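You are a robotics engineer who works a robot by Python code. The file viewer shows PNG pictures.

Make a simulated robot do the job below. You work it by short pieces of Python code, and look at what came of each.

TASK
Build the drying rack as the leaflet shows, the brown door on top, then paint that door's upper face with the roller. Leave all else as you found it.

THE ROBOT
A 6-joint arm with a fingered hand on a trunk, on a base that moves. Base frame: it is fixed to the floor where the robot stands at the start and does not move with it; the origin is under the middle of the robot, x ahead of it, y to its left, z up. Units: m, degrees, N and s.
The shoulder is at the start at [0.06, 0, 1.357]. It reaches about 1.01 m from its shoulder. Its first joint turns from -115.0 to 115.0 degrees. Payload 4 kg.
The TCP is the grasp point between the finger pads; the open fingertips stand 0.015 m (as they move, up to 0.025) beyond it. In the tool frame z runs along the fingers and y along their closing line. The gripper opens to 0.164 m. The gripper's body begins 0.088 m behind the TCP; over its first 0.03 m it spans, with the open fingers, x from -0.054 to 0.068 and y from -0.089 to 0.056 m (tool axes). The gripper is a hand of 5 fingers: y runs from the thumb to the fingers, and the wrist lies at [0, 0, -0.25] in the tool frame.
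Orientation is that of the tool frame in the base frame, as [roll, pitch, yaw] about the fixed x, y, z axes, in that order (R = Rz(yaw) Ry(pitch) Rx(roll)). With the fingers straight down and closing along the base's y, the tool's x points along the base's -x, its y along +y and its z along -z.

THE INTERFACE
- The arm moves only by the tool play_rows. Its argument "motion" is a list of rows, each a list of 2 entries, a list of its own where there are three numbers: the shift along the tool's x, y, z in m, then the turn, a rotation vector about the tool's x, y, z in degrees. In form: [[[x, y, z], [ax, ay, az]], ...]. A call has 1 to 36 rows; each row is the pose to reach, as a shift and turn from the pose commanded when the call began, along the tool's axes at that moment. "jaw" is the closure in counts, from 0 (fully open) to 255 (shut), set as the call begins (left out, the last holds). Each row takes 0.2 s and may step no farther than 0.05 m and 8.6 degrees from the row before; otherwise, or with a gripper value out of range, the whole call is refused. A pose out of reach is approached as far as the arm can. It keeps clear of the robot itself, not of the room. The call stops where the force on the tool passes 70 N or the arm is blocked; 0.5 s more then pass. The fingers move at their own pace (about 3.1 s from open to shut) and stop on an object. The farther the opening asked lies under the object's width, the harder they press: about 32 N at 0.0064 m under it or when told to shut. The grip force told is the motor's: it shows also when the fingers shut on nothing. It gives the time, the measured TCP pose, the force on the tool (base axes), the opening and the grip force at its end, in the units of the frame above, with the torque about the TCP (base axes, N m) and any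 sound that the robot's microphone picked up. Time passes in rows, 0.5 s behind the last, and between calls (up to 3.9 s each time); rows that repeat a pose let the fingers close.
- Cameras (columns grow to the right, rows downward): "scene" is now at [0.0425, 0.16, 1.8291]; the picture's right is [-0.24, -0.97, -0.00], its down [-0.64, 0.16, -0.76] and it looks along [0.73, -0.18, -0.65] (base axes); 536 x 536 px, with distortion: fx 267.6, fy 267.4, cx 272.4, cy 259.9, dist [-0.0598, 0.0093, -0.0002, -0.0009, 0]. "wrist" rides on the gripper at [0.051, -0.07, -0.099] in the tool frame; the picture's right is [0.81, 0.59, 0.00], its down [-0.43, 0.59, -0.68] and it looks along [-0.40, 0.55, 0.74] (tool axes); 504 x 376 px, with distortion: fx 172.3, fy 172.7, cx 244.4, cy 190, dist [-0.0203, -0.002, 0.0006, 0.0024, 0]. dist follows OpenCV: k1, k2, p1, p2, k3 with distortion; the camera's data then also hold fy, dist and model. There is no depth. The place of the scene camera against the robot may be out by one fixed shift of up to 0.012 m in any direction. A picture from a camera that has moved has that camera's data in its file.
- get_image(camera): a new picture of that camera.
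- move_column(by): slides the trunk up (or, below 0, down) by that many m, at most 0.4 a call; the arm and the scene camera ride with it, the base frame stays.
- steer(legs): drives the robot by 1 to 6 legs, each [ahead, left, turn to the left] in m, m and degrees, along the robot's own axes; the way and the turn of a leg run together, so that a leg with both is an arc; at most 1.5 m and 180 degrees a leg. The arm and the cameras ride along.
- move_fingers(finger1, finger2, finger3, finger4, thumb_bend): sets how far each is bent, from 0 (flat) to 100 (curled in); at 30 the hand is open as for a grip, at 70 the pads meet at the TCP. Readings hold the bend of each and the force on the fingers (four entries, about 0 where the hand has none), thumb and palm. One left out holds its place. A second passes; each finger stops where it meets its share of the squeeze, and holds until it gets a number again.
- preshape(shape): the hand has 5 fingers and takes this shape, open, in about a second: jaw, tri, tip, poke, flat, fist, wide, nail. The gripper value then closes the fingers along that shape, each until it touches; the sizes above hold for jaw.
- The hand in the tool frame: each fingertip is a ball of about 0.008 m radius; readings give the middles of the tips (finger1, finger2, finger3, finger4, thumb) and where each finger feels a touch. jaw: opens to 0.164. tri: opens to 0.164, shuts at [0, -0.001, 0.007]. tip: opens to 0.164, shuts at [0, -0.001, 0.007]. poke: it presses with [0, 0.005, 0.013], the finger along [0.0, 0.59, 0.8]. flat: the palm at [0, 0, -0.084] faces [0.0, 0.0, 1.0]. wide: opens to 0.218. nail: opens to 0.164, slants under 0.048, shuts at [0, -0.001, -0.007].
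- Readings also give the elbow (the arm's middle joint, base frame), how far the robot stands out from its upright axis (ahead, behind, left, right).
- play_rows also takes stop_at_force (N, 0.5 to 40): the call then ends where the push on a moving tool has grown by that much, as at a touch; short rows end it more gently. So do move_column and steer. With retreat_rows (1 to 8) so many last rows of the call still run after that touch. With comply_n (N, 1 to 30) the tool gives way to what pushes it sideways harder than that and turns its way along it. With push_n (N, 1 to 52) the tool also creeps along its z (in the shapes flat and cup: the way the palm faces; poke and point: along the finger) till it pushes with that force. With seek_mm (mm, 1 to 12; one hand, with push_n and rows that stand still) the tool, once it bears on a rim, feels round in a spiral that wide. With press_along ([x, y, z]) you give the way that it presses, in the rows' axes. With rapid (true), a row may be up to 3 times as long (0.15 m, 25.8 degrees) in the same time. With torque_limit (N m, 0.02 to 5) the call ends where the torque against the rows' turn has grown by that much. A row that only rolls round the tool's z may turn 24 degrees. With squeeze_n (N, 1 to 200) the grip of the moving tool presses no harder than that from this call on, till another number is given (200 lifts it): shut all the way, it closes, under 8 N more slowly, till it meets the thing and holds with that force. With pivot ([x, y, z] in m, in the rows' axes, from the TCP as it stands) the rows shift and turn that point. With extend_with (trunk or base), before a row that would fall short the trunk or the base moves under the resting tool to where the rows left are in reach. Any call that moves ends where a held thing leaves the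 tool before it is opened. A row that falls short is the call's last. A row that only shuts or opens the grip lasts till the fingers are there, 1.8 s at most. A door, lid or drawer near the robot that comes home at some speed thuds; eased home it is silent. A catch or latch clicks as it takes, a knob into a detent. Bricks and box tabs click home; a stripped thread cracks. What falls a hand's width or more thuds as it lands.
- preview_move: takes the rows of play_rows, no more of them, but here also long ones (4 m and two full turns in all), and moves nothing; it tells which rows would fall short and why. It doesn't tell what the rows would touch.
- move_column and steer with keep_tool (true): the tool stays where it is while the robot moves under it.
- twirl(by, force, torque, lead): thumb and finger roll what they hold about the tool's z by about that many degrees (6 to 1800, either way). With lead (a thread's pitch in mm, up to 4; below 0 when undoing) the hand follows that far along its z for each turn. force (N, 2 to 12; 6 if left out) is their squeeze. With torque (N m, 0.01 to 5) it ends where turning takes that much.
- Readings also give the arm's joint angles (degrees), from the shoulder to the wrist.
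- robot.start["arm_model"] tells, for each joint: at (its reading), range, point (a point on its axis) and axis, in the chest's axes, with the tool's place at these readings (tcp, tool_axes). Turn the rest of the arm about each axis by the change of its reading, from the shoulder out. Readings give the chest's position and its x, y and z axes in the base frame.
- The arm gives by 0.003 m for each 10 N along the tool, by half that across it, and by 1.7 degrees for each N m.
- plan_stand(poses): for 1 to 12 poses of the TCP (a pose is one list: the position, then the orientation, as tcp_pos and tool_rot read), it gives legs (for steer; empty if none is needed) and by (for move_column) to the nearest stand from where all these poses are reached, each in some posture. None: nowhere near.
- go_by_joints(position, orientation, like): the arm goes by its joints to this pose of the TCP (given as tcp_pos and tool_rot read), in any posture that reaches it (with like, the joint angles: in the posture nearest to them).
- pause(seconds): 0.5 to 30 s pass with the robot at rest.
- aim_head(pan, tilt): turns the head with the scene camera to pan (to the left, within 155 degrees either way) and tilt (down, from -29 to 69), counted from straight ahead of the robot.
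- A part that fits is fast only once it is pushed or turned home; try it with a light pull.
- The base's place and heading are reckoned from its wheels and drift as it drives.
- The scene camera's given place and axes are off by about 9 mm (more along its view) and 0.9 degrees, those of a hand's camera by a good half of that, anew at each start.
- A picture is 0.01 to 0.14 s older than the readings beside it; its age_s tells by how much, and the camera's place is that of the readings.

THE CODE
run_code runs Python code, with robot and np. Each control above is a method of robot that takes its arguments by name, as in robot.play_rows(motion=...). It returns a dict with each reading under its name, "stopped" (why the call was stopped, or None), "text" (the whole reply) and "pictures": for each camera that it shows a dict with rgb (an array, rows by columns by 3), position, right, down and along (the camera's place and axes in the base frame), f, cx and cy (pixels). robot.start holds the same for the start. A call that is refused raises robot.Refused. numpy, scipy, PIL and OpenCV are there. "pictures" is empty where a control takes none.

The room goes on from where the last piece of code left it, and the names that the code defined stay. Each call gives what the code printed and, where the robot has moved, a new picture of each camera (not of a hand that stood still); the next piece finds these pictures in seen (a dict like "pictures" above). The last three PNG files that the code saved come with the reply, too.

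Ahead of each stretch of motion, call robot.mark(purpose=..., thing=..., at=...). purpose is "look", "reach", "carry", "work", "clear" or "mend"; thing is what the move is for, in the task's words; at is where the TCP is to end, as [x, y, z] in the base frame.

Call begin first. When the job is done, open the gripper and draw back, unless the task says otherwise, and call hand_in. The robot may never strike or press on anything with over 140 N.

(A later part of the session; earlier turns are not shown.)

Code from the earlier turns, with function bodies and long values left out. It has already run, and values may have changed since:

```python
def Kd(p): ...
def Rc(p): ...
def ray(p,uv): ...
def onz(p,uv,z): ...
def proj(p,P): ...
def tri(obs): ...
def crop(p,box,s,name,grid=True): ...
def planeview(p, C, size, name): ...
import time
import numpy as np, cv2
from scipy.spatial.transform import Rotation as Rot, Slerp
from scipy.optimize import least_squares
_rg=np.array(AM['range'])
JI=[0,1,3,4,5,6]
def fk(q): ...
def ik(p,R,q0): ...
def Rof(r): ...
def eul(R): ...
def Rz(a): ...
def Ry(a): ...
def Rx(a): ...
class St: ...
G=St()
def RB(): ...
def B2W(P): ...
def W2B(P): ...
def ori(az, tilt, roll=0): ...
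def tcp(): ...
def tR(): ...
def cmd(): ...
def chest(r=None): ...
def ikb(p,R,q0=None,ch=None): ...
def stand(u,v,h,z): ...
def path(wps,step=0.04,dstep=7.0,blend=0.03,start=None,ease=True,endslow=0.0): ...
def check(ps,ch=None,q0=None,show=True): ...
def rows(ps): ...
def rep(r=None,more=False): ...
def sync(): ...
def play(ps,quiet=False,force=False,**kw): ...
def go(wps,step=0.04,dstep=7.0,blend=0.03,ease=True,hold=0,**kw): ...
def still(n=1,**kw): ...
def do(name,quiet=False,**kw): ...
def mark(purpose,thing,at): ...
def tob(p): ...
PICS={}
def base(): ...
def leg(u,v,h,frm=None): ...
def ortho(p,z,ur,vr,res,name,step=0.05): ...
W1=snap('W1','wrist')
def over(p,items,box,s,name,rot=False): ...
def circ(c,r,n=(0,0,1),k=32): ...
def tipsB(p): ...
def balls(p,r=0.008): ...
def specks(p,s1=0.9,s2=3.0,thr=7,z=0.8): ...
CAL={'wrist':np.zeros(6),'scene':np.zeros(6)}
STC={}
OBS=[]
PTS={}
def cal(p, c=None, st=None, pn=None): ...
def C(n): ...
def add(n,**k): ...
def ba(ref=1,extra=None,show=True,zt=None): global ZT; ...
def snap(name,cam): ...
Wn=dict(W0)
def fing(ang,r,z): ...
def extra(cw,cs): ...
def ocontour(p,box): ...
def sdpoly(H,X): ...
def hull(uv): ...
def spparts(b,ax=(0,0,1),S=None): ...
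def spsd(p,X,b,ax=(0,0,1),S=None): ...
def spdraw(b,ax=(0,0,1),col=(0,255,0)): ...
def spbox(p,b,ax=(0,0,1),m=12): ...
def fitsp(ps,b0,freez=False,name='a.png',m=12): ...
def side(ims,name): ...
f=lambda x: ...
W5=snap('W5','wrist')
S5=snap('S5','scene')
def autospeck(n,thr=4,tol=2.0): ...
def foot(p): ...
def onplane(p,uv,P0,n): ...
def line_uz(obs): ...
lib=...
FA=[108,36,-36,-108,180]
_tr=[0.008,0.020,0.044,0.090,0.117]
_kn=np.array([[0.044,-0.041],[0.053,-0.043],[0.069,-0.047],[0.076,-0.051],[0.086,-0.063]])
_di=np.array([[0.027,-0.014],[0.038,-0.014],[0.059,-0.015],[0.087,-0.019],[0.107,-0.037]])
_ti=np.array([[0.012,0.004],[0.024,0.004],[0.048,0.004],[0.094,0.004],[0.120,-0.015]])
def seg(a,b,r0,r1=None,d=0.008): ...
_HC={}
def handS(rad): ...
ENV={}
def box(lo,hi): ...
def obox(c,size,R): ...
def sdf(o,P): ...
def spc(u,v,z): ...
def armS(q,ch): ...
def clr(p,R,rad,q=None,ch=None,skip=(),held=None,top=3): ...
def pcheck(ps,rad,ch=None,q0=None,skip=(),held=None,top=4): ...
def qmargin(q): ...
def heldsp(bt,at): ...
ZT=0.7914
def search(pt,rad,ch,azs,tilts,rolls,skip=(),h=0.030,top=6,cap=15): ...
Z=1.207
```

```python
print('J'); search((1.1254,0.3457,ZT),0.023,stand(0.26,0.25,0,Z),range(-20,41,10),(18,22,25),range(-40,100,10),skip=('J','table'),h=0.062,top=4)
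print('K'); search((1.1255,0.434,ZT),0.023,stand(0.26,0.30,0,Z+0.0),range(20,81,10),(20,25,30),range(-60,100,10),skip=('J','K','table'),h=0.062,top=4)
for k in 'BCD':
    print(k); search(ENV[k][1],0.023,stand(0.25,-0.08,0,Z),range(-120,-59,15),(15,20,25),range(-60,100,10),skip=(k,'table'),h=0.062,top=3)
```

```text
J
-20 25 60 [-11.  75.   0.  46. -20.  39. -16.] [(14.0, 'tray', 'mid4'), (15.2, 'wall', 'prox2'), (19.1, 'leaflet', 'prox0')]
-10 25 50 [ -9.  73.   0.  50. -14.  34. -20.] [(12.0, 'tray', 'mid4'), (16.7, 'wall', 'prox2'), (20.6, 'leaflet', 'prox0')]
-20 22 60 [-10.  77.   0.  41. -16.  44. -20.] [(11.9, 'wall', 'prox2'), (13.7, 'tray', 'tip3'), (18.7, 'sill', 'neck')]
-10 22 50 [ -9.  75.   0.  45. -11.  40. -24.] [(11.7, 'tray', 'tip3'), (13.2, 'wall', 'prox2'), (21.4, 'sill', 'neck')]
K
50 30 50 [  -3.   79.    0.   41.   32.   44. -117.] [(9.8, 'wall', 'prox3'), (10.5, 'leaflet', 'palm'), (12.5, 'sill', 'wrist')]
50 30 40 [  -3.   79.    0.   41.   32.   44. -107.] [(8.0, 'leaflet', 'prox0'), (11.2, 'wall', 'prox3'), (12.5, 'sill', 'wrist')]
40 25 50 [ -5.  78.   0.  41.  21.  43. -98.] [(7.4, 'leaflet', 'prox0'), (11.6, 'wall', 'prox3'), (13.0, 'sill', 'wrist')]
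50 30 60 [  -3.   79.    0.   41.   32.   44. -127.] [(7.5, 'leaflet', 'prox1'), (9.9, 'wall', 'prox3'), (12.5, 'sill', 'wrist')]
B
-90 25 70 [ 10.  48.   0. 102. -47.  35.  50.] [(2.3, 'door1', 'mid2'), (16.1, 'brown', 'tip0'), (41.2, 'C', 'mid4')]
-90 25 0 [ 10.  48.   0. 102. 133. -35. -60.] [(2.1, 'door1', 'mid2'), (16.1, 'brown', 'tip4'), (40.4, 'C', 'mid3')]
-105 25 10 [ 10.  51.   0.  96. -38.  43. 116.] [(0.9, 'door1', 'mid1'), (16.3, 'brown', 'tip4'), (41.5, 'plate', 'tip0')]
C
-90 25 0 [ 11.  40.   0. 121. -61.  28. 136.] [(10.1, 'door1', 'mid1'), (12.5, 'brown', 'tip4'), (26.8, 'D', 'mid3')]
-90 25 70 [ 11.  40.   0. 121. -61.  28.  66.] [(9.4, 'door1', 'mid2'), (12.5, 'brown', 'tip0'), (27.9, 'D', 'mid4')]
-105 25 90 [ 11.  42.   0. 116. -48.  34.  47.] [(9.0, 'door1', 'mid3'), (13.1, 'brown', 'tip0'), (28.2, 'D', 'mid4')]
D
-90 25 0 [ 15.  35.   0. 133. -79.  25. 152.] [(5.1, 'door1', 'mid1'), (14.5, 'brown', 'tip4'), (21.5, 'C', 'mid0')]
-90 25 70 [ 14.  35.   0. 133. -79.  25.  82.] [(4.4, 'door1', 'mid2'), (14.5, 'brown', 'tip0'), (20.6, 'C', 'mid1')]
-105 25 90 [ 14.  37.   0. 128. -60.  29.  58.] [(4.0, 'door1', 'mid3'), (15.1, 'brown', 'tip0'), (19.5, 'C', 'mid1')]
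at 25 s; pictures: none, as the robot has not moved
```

```python
c0=cmd()[0]; R0=cmd()[1]
mark('clear','spacer',c0+[0,0,0.07])
play([(c0+[0,0,0.004],R0),(c0+[0,0,0.008],R0)],quiet=True)
still(1,jaw=170)
b=base(); Rn_=ori(0,8,40); pn=np.array([b[0]+0.39,b[1],0.97])
ps=path([(c0+[-0.005,0,0.08],R0),(c0+[-0.08,0.01,0.11],R0),(pn,Rn_)]); pcheck(ps,0.036,skip=('FL1',))
play(ps[:5]); W9=snap('W9','wrist'); play(ps[5:])
S9=snap('S9','scene'); fitsp([C('W9')],np.array([1.0695,-0.142,0.81]),freez=True)
```

```text
t 27.5 tcp [ 1.0668 -0.1418  0.8445] d [-1.2  0.5  1.3] F [-1.1 -0.4 -0.7] T [ 0.03  0.01 -0.02] w 0.0551 gf 0.1 ff [0.1, 0.1, 0.0, 0.0, 0.0, 0.0] stop None
    mean force: [0.27, 0.31, 0.92]
    joints allow a turn about the tool's z of: [220.0, -120.0]
n 15 maxerr 0.0 qmin [ -0.   5.   0.  56.  -0.  20. -50.] qmax [  4.  69.   0. 147.   0.  41. -40.] end [ -0.   5.   0. 147.   0.  20. -40.] dq 10
  clear [(21.4, 'plate', 'tip0', 0), (36.2, 'sill', 'palm', 2), (39.5, 'table', 'tip0', 0), (43.8, 'b3', 'tip2', 0)]
t 29.0 tcp [ 0.9818 -0.1304  0.9424] d [-2.6  1.3 -0.9] F [-0.5 -0.5 -0.7] T [0.02 0.03 0.01] w 0.0547 gf 0.2 ff [0.0, 0.0, 0.0, 0.1, 0.0, 0.0] stop None
    joints allow a turn about the tool's z of: [220.0, -120.0]
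t 31.9 tcp [ 0.6415 -0.0799  0.9668] d [ 3.6  1.  -3.2] F [-0.4 -0.1  0.5] T [-0.02 -0.02  0.01] w 0.0547 gf 0.1 ff [0.0, 0.1, 0.0, 0.0, 0.0, 0.0] stop None
    out of reach, approached as far as the arm can: row 10 (row 10: joint 3 at its end (1 is at the shoulder); short by 0.005 m and 0.0 degrees)
    joints allow a turn about the tool's z of: [210.0, -130.0]
spacer [ 1.0737 -0.1413  0.8076] rms 0.31 n 133
at 32 s; pictures: scene, wrist, a.png
```

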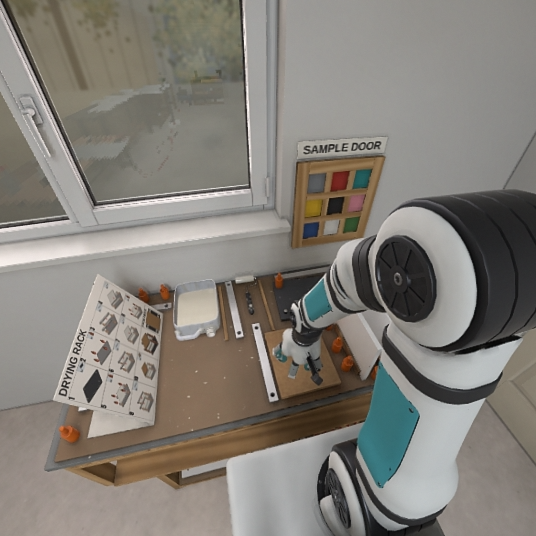

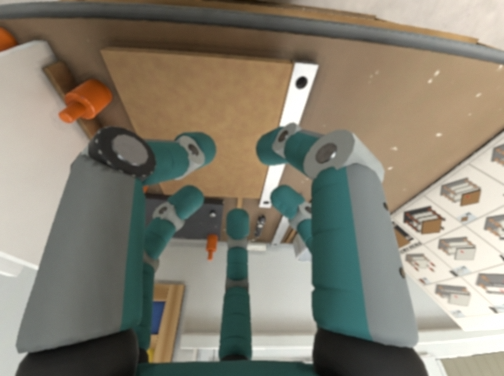

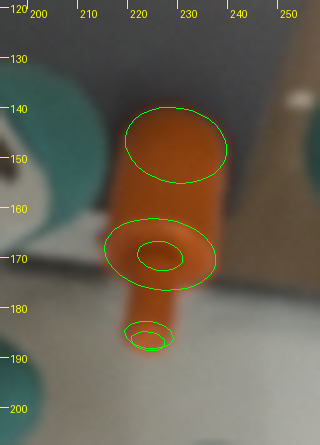

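```python
sync()
W10=snap('W10','wrist'); crop(W10,(0,0,360,270),4,'b.png')
mark('reach','spacer',(0.61,0.59,0.90))
do('steer',legs=[leg(0.07,0.58,0)]); G.stand=2; print(base())
S11=snap('S11','scene'); W11=snap('W11','wrist'); crop(S11,(150,240,330,400),8,'a.png')
```

```text
t 36.3 tcp [0.4653 0.5678 0.9653] d [0. 0. 0.] F [-0.6 -1.1 -0.5] T [ 0.01  0.01 -0.02] w 0.0547 gf 0.0 ff [0.1, 0.0, 0.1, 0.0, 0.1, 0.1] stop None
    bend: [57.0, 57.0, 57.0, 57.0, 57.0]
    fingertips: [[0.0343, -0.011, 0.0058], [0.0206, 0.0276, 0.0067], [-0.0196, 0.0292, 0.0071], [-0.0339, -0.0112, 0.0062], [0.0002, -0.0355, 0.0068]]
    joint angles: [-0.2, 5.9, 0.0, 146.6, -0.1, 19.2, -39.9]
    robot x, y, heading: [-0.0113, 0.5742, 7.4]
    chest position: [-0.0087, 0.5754, 1.2077]
[ 0.0707  0.5699 -0.8   ]
at 36 s; pictures: scene, wrist, b.png, a.png
```

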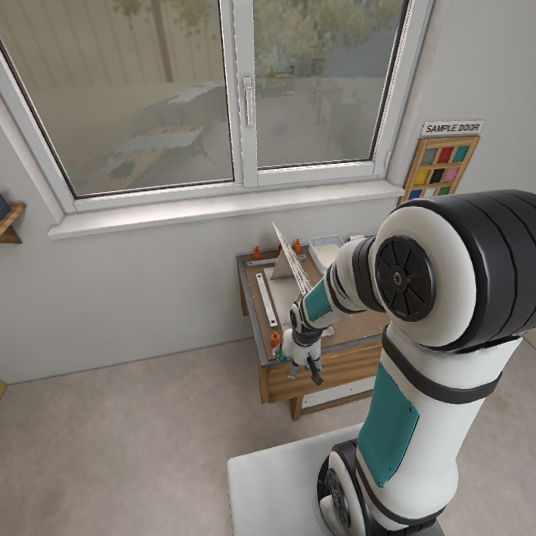

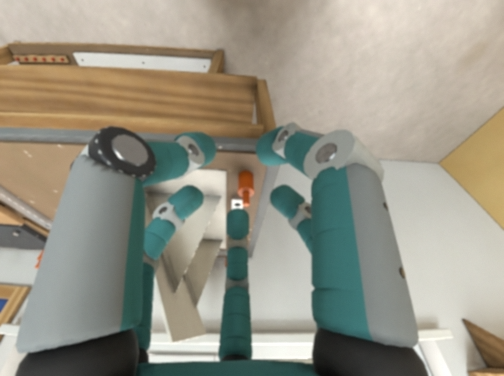

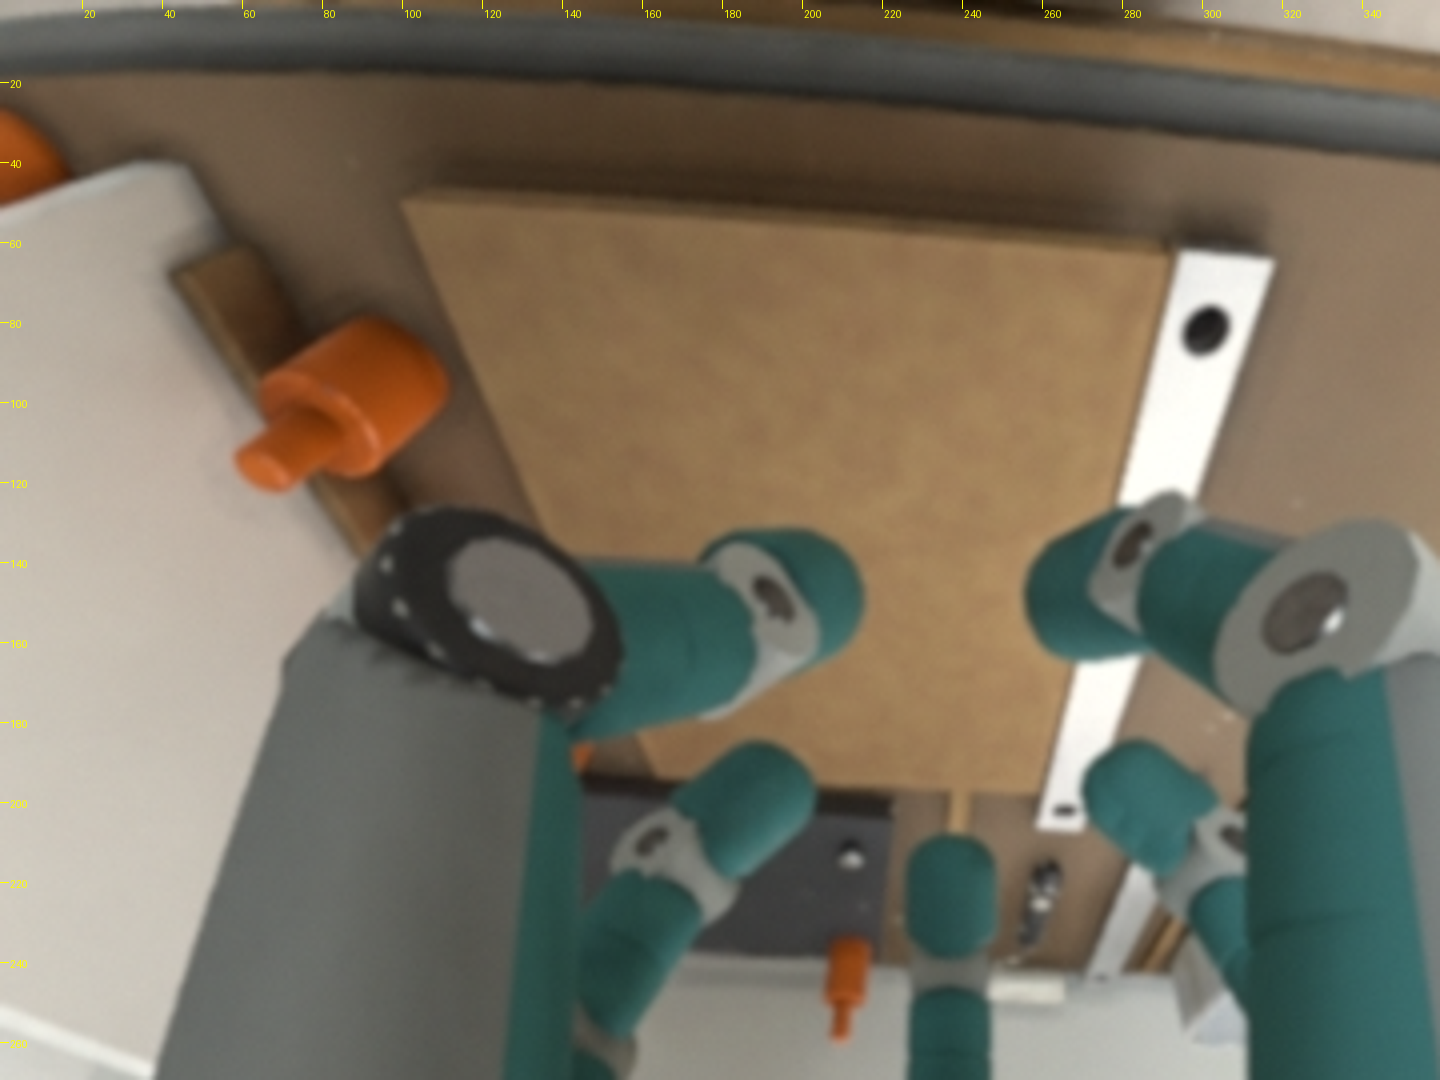

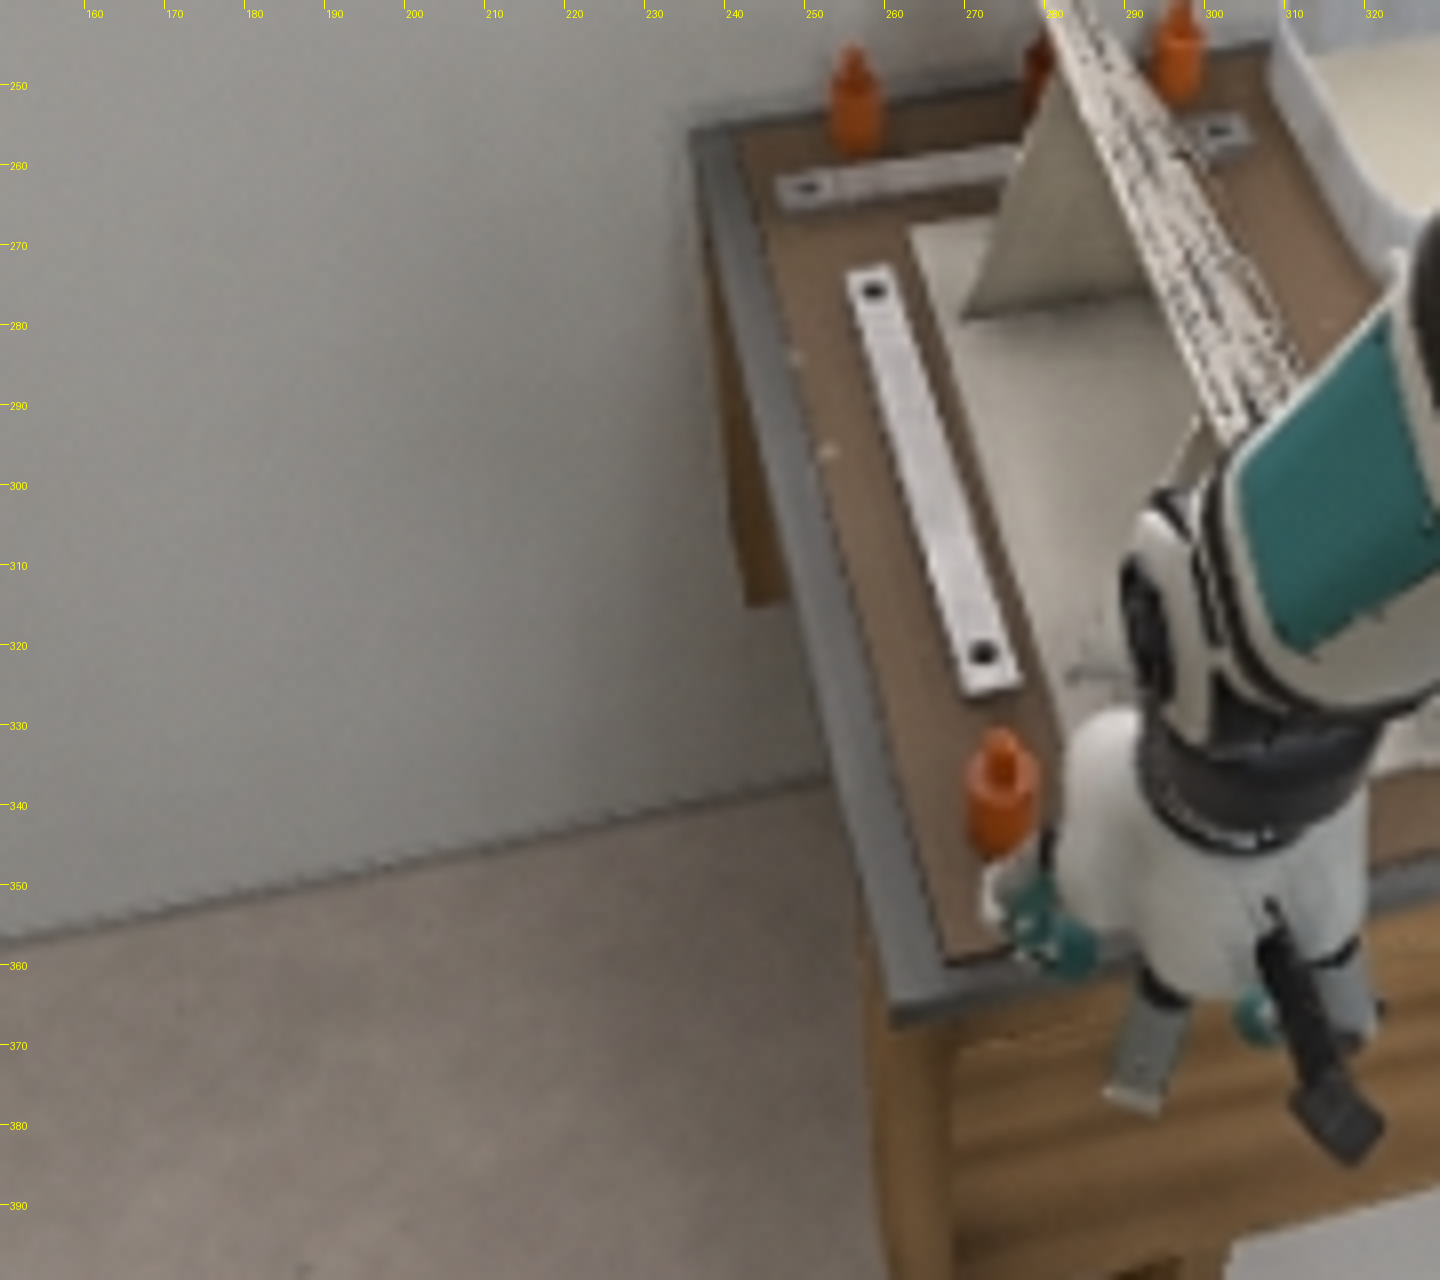

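```python
lib=r'''
def applyst(st,stand=None):
    # fold a stand correction into the bench frame and into that stand's pictures
    stand=G.stand if stand is None else stand
    for n,p in PICS.items():
        if p['stand']==stand: p.update(cal(p,np.zeros(6),st))
    if stand==G.stand:
        M=Rot.from_rotvec([0,0,st[2]]).as_matrix(); c0=np.array([0.85,0,0]); t=c0-M@c0+[st[0],st[1],0]
        Rn=RB()@M.T; G.o=G.o-Rn@t; G.th-=np.degrees(st[2])
    STC.pop(stand,None)
def reg(obs,prior=(0.02,0.02,0.02),apply=True):
    def f(x): return np.concatenate([(proj(cal(PICS[n],None,x),PTS[a] if isinstance(a,str) else a)[0]-uv)/0.5 for n,a,uv in obs]+[x/prior])
    s=least_squares(f,np.zeros(3),loss='soft_l1',x_scale=1e-3); print('stand',(s.x*[1e3,1e3,57.3]).round(2),'res',(s.fun[:-3]*0.5).round(1).reshape(-1,2).tolist())
    if apply: applyst(s.x)
'''
exec(lib); open('lib6.py','w').write(lib)
sp=specks(W10,s1=1.1,s2=3.5,thr=4); print(sp.round(3))
add('W10',h1n=(300.8,82),h1f=(265.5,201.8),pNL=(212.3,214),dNR=(100,50),dNL=(291.5,64),dFR=(163.5,193.7),Dtop=(65,115.3),h2f=(275,243.5))
print(autospeck('W10',tol=3))
crop(S11,(230,210,400,380),7,'a.png'); crop(W11,(20,130,280,350),5,'b.png')
```

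```text
[[202.45   29.706   0.578  -0.133   5.804]
 [376.521  72.102   0.603   0.082   9.859]
 [370.842  75.945   0.607   0.077   7.726]
 [477.967  94.576   0.613   0.243  22.069]
 [469.316 113.918   0.64    0.26    8.543]
 [323.763 125.312   0.679   0.046   4.528]
 [438.309 134.228   0.678   0.243  34.509]
 [394.448 148.108   0.711   0.19   24.057]
 [385.093 209.214   0.901   0.311   7.347]
 [212.804 214.56    0.966  -0.149  46.086]]
['t2', 't3', 't4']
at 36 s; pictures: a.png, b.png
```

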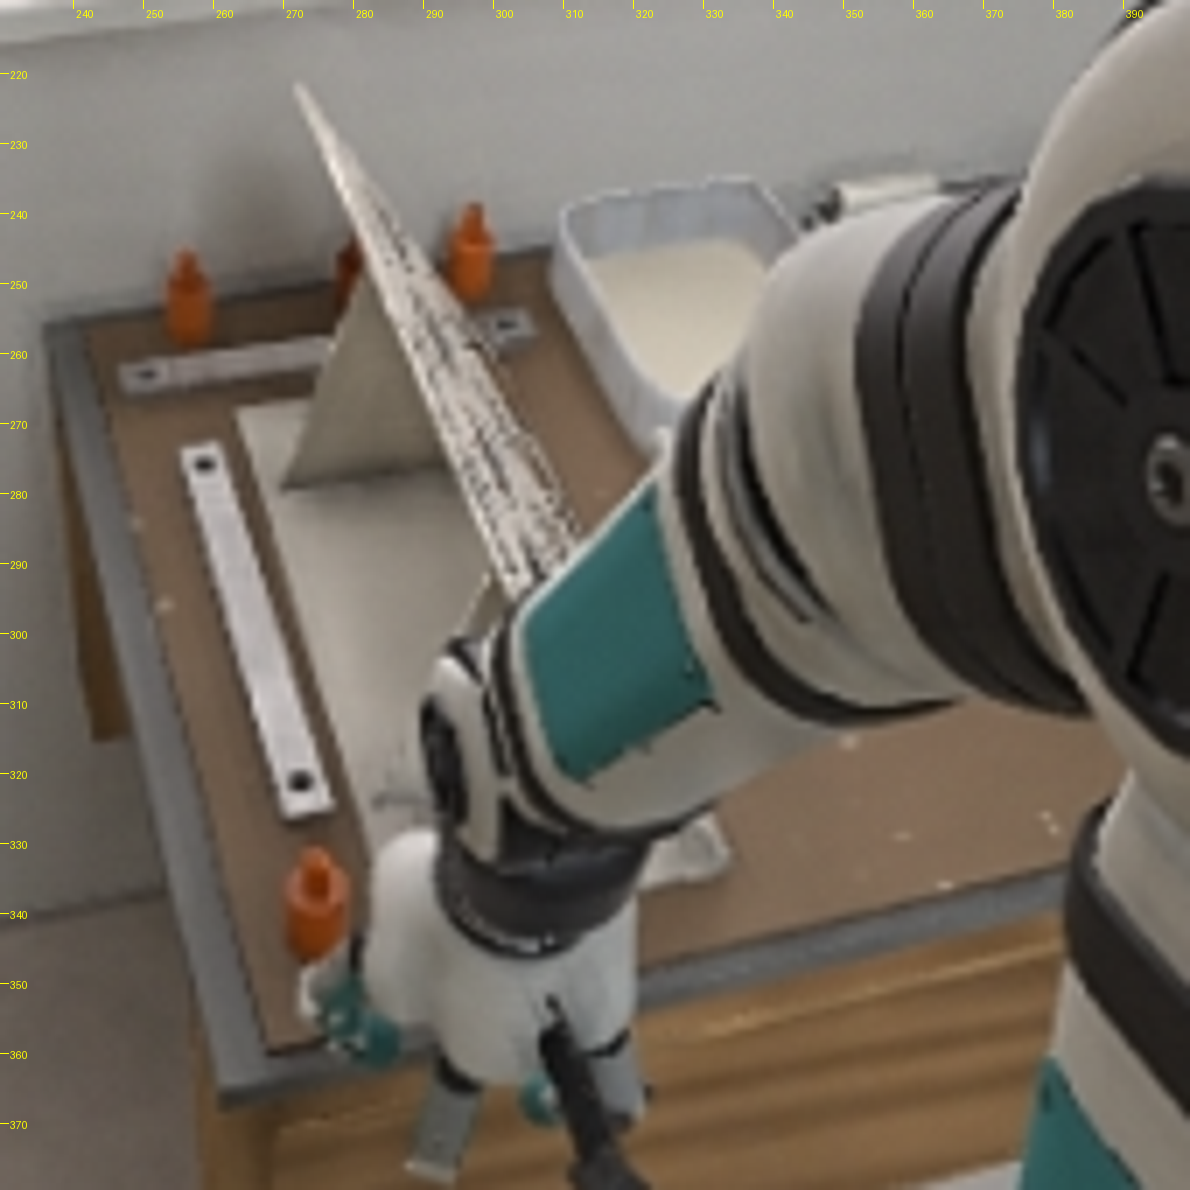

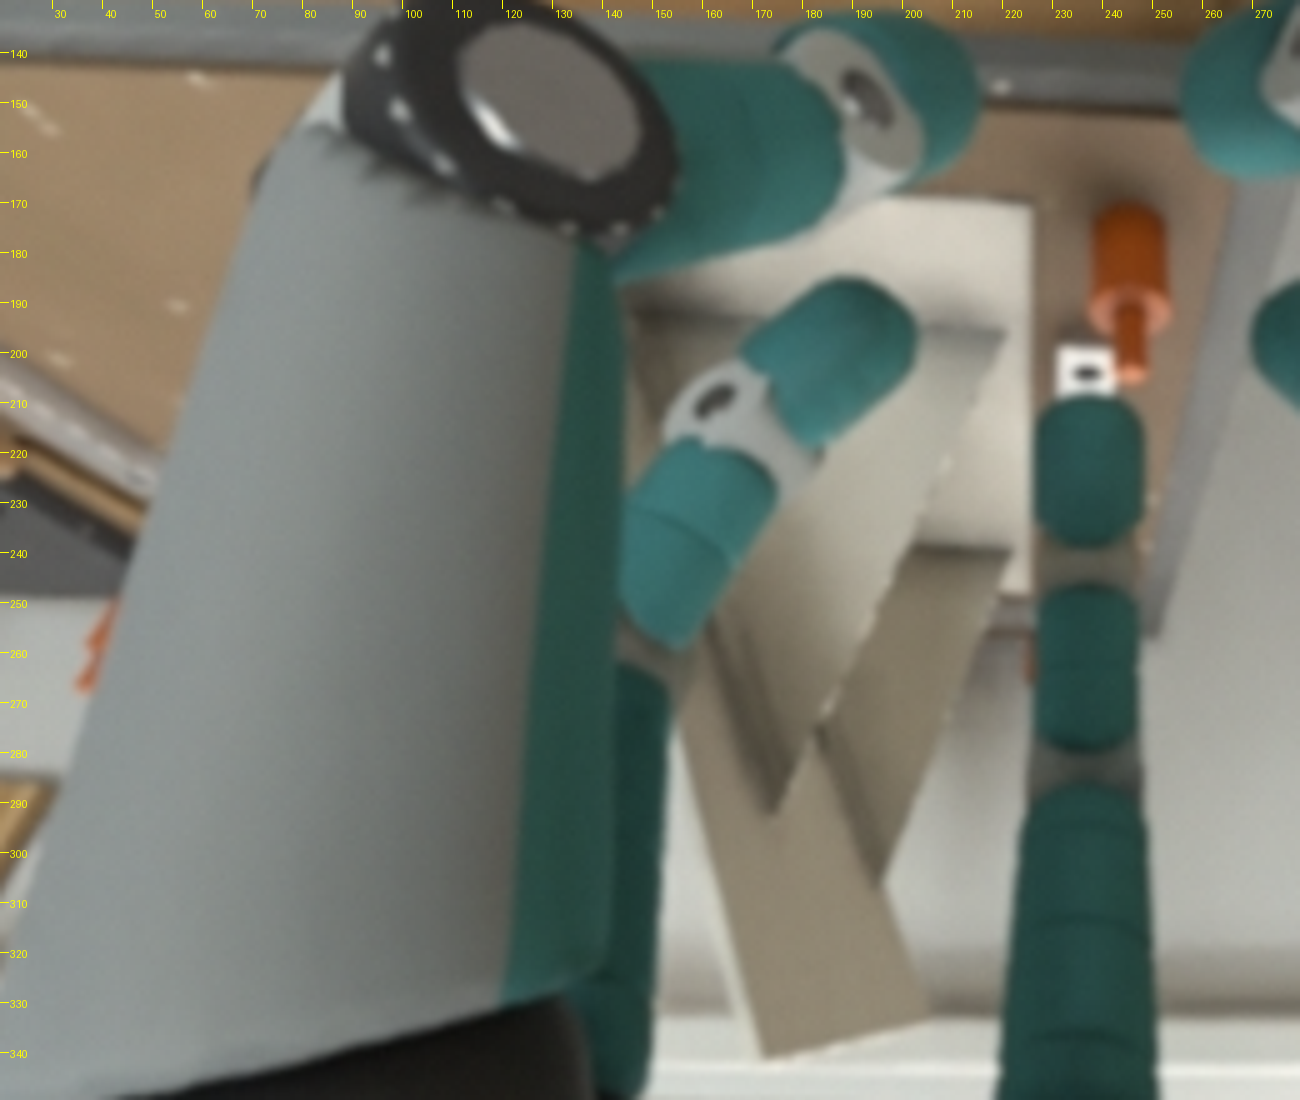

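```python
add('S11',h5r=(301.8,255.8),Itop=(274.5,331.8),Jtop=(297.3,239.3),lbT=(272,221.3),t3=(351,315.3),t4=(358.3,328.8),h6n=(272.5,321),h6f=(258.7,275.7),h5l=(250.5,262.8),Ltop=(256,246),t17=(253,295.8),t18=(364.5,335.8),cFL=(261,367))
add('W11',Itop=(245.6,204.2),t3=(55,190.4),t2=(31.5,201),h6n=(237,204),lfT=(172,341),lbT=(205.5,333),t17=(249.7,229.3),t18=(59,145),t19=(219.7,146.7))
add('S0',h6n=(107.5,378.5),t19=(119.7,415.3)); add('S1',t19=(89.3,456.5),t18=(192,429.5),cFL=(45,469.5))
t0=time.time(); ba(extra=extra); print(time.time()-t0)
applyst(STC[2])
for k in('Itop','Ltop','Jtop','h6n','h6f','h5l','h5r','lfT','lbT','dNR','dNL','dFR','dFL','h1n','h1f','Dtop','pNL','pFL'): print(k,PTS[k])
print(onz(C('S11'),[(256,246)],ZT+0.073),onz(C('S11'),[(258.7,275.7),(250.5,262.8)],0.806))
bI=fitsp([C('W11')],np.r_[PTS['Itop'][:2],ZT],m=5)
```

```text
wrist [ 3.1 -3.1  6.4] [ 0.01  1.14 -0.08] sd [0.4 1.4 1.9] scene [ 5.2  0.4 -3.6] [-0.79 -0.41 -0.66] ZT 0.7919 +- 0.0023 {0: array([ 0.4, -2.4, -0. ]), 2: array([3.6, 2.4, 0.4])}
S0 43 rms 0.35 []
S1 19 rms 0.54 [('dNL', array([-0.7, -1. ])), ('t19', array([-1.2,  0.7]))]
S11 10 rms 0.30 []
S2 26 rms 0.17 []
S5 19 rms 0.35 []
W0 7 rms 0.42 []
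W1 21 rms 0.29 []
W10 11 rms 0.29 []
W11 9 rms 20.90 [('t3', array([38.9, -7.5])), ('t2', array([47.6, -9.7])), ('t19', array([-1. ,  0.8]))]
W2 11 rms 0.19 []
W3 10 rms 0.13 []
W5 6 rms 0.04 []
6.413825511932373
Itop [0.6292 0.5909 0.863 ]
Traceback (most recent call last):
  File "code33", line 7, in <module>
    for k in('Itop','Ltop','Jtop','h6n','h6f','h5l','h5r','lfT','lbT','dNR','dNL','dFR','dFL','h1n','h1f','Dtop','pNL','pFL'): print(k,PTS[k])
                                                                                                                                       ~~~^^^
KeyError: 'Ltop'
at 36 s; pictures: none, as the robot has not moved
```

```python
OBS[:]=[o for o in OBS if not(o[0]=='W11' and o[1] in('t2','t3'))]
print(autospeck('W11',tol=3))
ba(extra=extra,show=False); print(STC,CAL,ZT); applyst(STC[2])
for k in('Itop','Jtop','h6n','h5r','lfT','lbT','dNR','dNL','dFR','dFL','h1n','h1f','Dtop','pNL','pFL'): print(k,PTS[k])
print(onz(C('S11'),[(256,246)],ZT+0.073),onz(C('S11'),[(258.7,275.7),(250.5,262.8)],0.806))
bI=fitsp([C('W11')],np.r_[PTS['Itop'][:2],ZT],m=5)
print(base())
search(bI,0.036,chest(),range(-90,1,15),(4,6,8),range(0,130,15),skip=('I','table'),top=4)
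```

```text
['t5']
{0: array([ 0.0006, -0.0026, -0.0012]), 2: array([-0.0025, -0.002 , -0.0039])} {'wrist': array([ 0.0033, -0.0034,  0.0062, -0.0014,  0.0188, -0.0027]), 'scene': array([ 0.0056,  0.0011, -0.0029, -0.0132, -0.0075, -0.012 ])} 0.791627726903703
Itop [0.6285 0.5891 0.8641]
Jtop [1.1296 0.3477 0.8627]
h6n [0.7137 0.5765 0.8075]
h5r [1.0634 0.342  0.8074]
lfT [0.6141 0.5078 1.0558]
lbT [1.0341 0.5039 1.0558]
dNR [ 0.5984 -0.2275  0.8255]
dNL [ 0.597  -0.0284  0.8234]
dFR [ 0.8336 -0.2248  0.8277]
dFL [ 0.8339 -0.0294  0.8307]
h1n [ 0.6193 -0.0062  0.8048]
h1f [ 0.8782 -0.004   0.8054]
Dtop [ 0.654  -0.2773  0.861 ]
pNL [ 0.9227 -0.1316  0.8182]
pFL [ 1.0712 -0.1414  0.8197]
[[1.1216 0.562  0.8646]] [[0.9755 0.5795 0.806 ]
 [1.0717 0.6009 0.806 ]]
spacer [0.6292 0.5893 0.7916] rms 0.77 n 102
[ 0.07    0.5678 -0.6132]
-90 4 45 [ -5.  47.   0. 107.  -9.  27.  57.] [(30.1, 'b6', 'tip1'), (42.5, 'leaflet', 'wrist'), (330.6, 'tray', 'prox2')]
-75 4 45 [ -5.  46.   0. 108.  -9.  26.  42.] [(30.1, 'b6', 'tip1'), (42.0, 'leaflet', 'wrist'), (323.0, 'tray', 'prox2')]
-60 4 45 [ -5.  46.   0. 108.  -9.  24.  27.] [(34.3, 'b6', 'tip1'), (40.3, 'leaflet', 'wrist'), (319.9, 'tray', 'prox2')]
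-45 4 45 [ -4.  46.   0. 109.  -8.  23.  11.] [(37.6, 'leaflet', 'wrist'), (37.7, 'b6', 'tip2'), (321.6, 'tray', 'prox2')]
at 36 s; pictures: a.png
```

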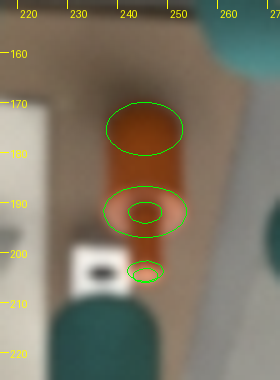

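```python
o=np.array([p['tR'].T@(p['position']-p['tcp']) for p in PICS.values() if p['cam']=='wrist']); print(o.mean(0),o.std(0))
lib=r'''
WOFF=np.array([0.051,-0.070,-0.098])
def toolof(p):
    # tool pose as the (calibrated) hand camera has it
    w=dict(Wn); w['position']=WOFF; w=cal(w); R=Rc(p)@Rc(w).T
    return p['position']-R@w['position'],R
def camtool():
    w=dict(Wn); w['position']=WOFF; return cal(w)
G.n=20
def look(cam='wrist'):
    G.n+=1; n=cam[0].upper()+str(G.n); snap(n,cam); G.last=n; return C(n)
def offs(p):
    # commanded minus seen tool position
    return p['cmd'][0]-toolof(p)[0]
def gpose(b,R,h): return np.array(b)+[0,0,h]-R[:,2]*0.007
'''
exec(lib); open('lib6.py','a').write(lib)
Rg=ori(-45,5,60); pg=gpose(bI,Rg,0.031); pre=pg+[0,0,0.06]
ps=path([(pre+[-0.02,0,0.02],Rg),(pre,Rg)],step=0.035); pcheck(ps,0.036)
mark('reach','spacer',pg); play(ps,jaw=162)
p=look(); print(offs(p)); bI=fitsp([p],bI)
```

```text
[ 0.0507 -0.0699 -0.0977] [0.0009 0.0007 0.0008]
n 8 maxerr 0.0 qmin [ -5.   8.   0. 112.  -8.  19. -37.] qmax [ -1.  37.   0. 145.  -1.  28.  -4.] end [ -5.  37.   0. 112.  -8.  28.  -4.] dq 8
  clear [(25.2, 'I', 'tip4', 7), (32.0, 'leaflet', 'palm', 5), (80.0, 'b6', 'tip2', 7), (80.3, 'table', 'tip0', 7)]
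t 38.3 tcp [0.6291 0.5921 0.8901] d [0.4 2.4 0.5] F [-0.6 -0.3  0.3] T [-0.01 -0.02 -0.02] w 0.0601 gf 0.0 ff [0.0, 0.0, 0.0, 0.0, 0.0, 0.0] stop None
    joints allow a turn about the tool's z of: [170.0, -170.0]
[-0.001  -0.0006 -0.0006]
spacer [0.6277 0.5886 0.7916] rms 0.32 n 198
at 38 s; pictures: scene, wrist, a.png
```

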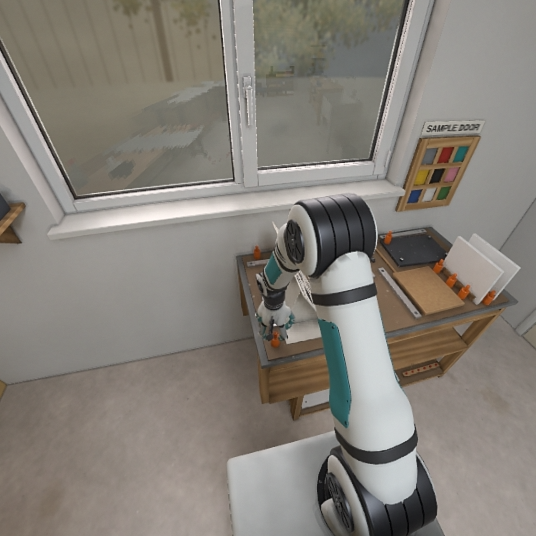

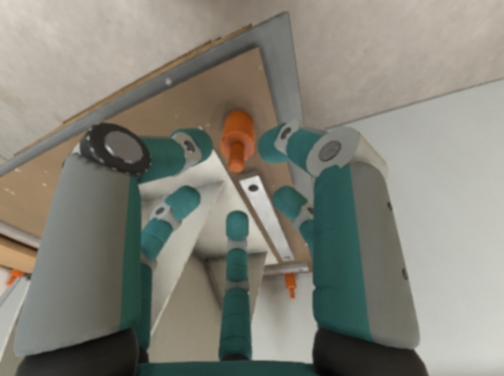

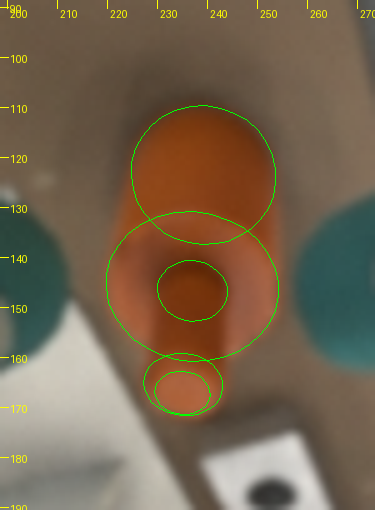

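```python
lib=r'''
def fitheld(p,b0,a0=(0,0,1),name='a.png',sb=(0.002,0.002,0.0007),sa=0.03):
    b0=np.array(b0,float);a0=np.array(a0,float);x=np.zeros(5)
    mk=lambda x:(b0+x[:3],(a0+[x[3],x[4],0])/np.linalg.norm(a0+[x[3],x[4],0]))
    X0,ok=ocontour(p,spbox(p,b0,a0,m=12)); X0=X0[ok]
    for lim in(6,3,1.5):
        X=X0[np.abs(spsd(p,X0,*mk(x)))<lim]
        s=least_squares(lambda x:np.r_[spsd(p,X,*mk(x))/1.5,x[:3]/sb,x[3:]/sa],x,loss='soft_l1',x_scale=1e-3); x=s.x
    b,a=mk(x); G.bc=Rc(p).T@(b-p['position']); G.ac=Rc(p).T@a
    tp,R=toolof(p); G.bt=R.T@(b-tp); G.at=R.T@a
    t=np.array(G.r['fingertips']); ct=t.mean(0); w=ct-G.bt; 
    print('held foot',b.round(4),'axis',a.round(3),'n',len(X),'rms %.2f'%(1.5*np.sqrt((s.fun[:-5]**2).mean())),'in tool',G.bt.round(4),'tips off axis',((w-G.at*(w@G.at))*1e3).round(1),'grip height %.4f'%(w@G.at))
    if name: over(p,spdraw(b,a),spbox(p,b,a,m=25),5,name)
    return b,a
def foot(p): return p['position']+Rc(p)@G.bc
def upright(R):
    # nearest tool orientation to R that holds the spacer vertical
    a=R@G.at; v=np.cross(a,[0,0,1]); return Rot.from_rotvec(v/max(np.linalg.norm(v),1e-9)*np.arcsin(np.linalg.norm(v))).as_matrix()@R
'''
exec(lib); open('lib6.py','a').write(lib)
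pg=gpose(bI,Rg,0.031)+offs(p)
go([(pg,Rg)],step=0.02,quiet=True)
still(2,jaw=255,squeeze_n=18)
p=look(); fitheld(p,bI)
```

```text
t 41.8 tcp [0.6265 0.5899 0.8305] d [0.3 1.5 1.5] F [0.1 0.7 0.6] T [-0.01 -0.01 -0.01] w 0.0258 gf 13.0 ff [7.6, 9.9, 10.0, 9.3, 10.6, 0.0] stop None
    mean force: [-0.03, -0.03, 0.13]
    touch: [[0.0149, -0.0048, 0.0063], [0.0091, 0.0124, 0.0072], [-0.0106, 0.0129, 0.0078], [-0.0153, -0.0041, 0.0068], [-0.0009, -0.014, 0.007]]
    joints allow a turn about the tool's z of: [170.0, -170.0]
held foot [0.6274 0.5877 0.7902] axis [0.016 0.003 1.   ] n 127 rms 0.42 in tool [ 0.0013 -0.0004  0.0394] tips off axis [ 1.3 -1.5 -0.2] grip height 0.0325
at 42 s; pictures: scene, wrist, a.png
```

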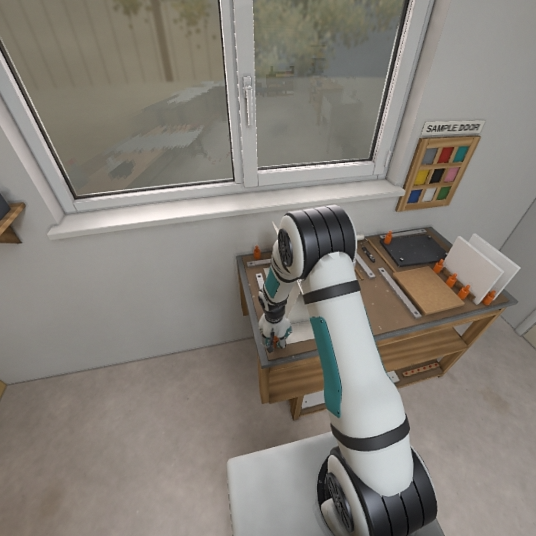

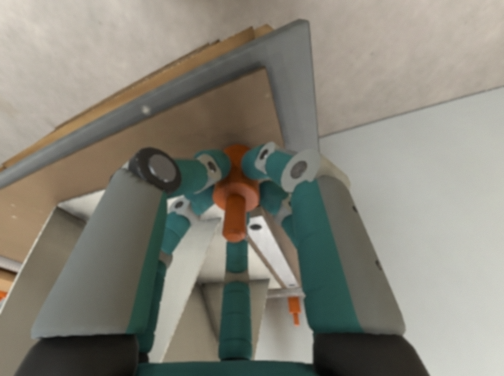

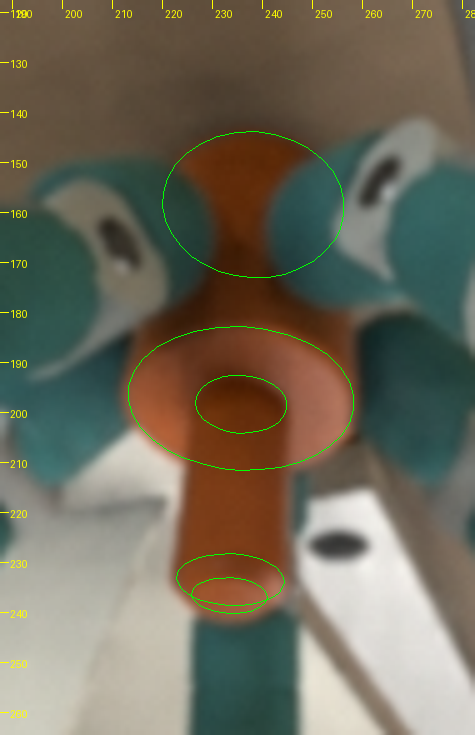

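```python
ENV.pop('I'); ENV['L']=spc(1.1216,0.562,ZT); ENV['b6']=box((0.694,0.56,ZT),(0.995,0.595,0.807))
hs=heldsp(G.bt,G.at)
c0=cmd()[0]; Rp=ori(-150,5,60)
ps=path([(c0+[0,0.005,0.06],Rg),((0.60,0.62,1.00),ori(-75,5,60)),((0.63,0.61,1.14),ori(-110,5,60))]); pcheck(ps,0.02,held=hs,skip=('table',))
print(ikb(gpose((0.897,-0.39,0.81),Rp,0.032),Rp,[0,60,0,60,0,40,80],stand(0.26,-0.28,0,Z)))
mark('carry','spacer',(0.897,-0.39,0.90))
play(ps)
do('steer',legs=[leg(0.26,-0.28,0)]); G.stand=3; print(base())
pS=look('scene'); pW=look(); crop(pW,(0,0,504,376),3,'a.png'); crop(pS,(100,250,400,450),5,'b.png')
```

```text
n 13 maxerr 0.0 qmin [ -9.  15.   0. 102. -10.  23.  -2.] qmax [ -5.  43.   0. 116.  -5.  65.  59.] end [ -7.  15.   0. 102.  -5.  65.  59.] dq 7
  clear [(40.7, 'leaflet', 'palm', 2), (44.7, 'b6', 'tip2', 0), (339.8, 'tray', 'prox2', 0), (368.8, 'b5', 'prox2', 0)]
(array([ 9.4329, 55.1485,  0.    , 83.8781, -4.4792, 44.9933, 83.8448]), np.float64(7.923974106109584e-06))
t 44.9 tcp [0.629  0.6112 1.1418] d [-1.   1.2  1.8] F [ 0.1  0.3 -0.5] T [-0.   -0.03  0.  ] w 0.026 gf 17.9 ff [14.0, 16.5, 17.8, 16.4, 17.4, 0.0] stop None
    touch: [[0.0142, -0.005, 0.0068], [0.0095, 0.0136, 0.007], [-0.0101, 0.0138, 0.0062], [-0.0152, -0.0045, 0.0063], [-0.0013, -0.0144, 0.0074]]
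    joints allow a turn about the tool's z of: [110.0, -230.0]
t 49.6 tcp [ 0.8201 -0.2207  1.1416] d [-1.   1.2  1.8] F [-0.4 -0.  -0.4] T [ 0.01 -0.    0.01] w 0.026 gf 18.2 ff [14.1, 16.4, 18.6, 17.5, 17.0, 0.0] stop None
    bend: [65.0, 64.0, 63.0, 64.0, 64.0]
    fingertips: [[0.0186, -0.006, 0.0046], [0.0123, 0.0167, 0.0064], [-0.0131, 0.0176, 0.0066], [-0.0194, -0.0066, 0.0063], [-0.0004, -0.0197, 0.0063]]
    touch: [[0.014, -0.0058, 0.0057], [0.009, 0.0131, 0.0066], [-0.0112, 0.0127, 0.0061], [-0.0159, -0.0043, 0.0059], [-0.0009, -0.0146, 0.0069]]
    joint angles: [-7.5, 14.8, 0.0, 101.9, -4.8, 65.3, 59.2]
    robot x, y, heading: [0.2946, -0.224, 7.7]
    chest position: [0.296, -0.2216, 1.2067]
[ 0.2616 -0.2652 -0.3132]
at 50 s; pictures: scene, wrist, a.png, b.png
```

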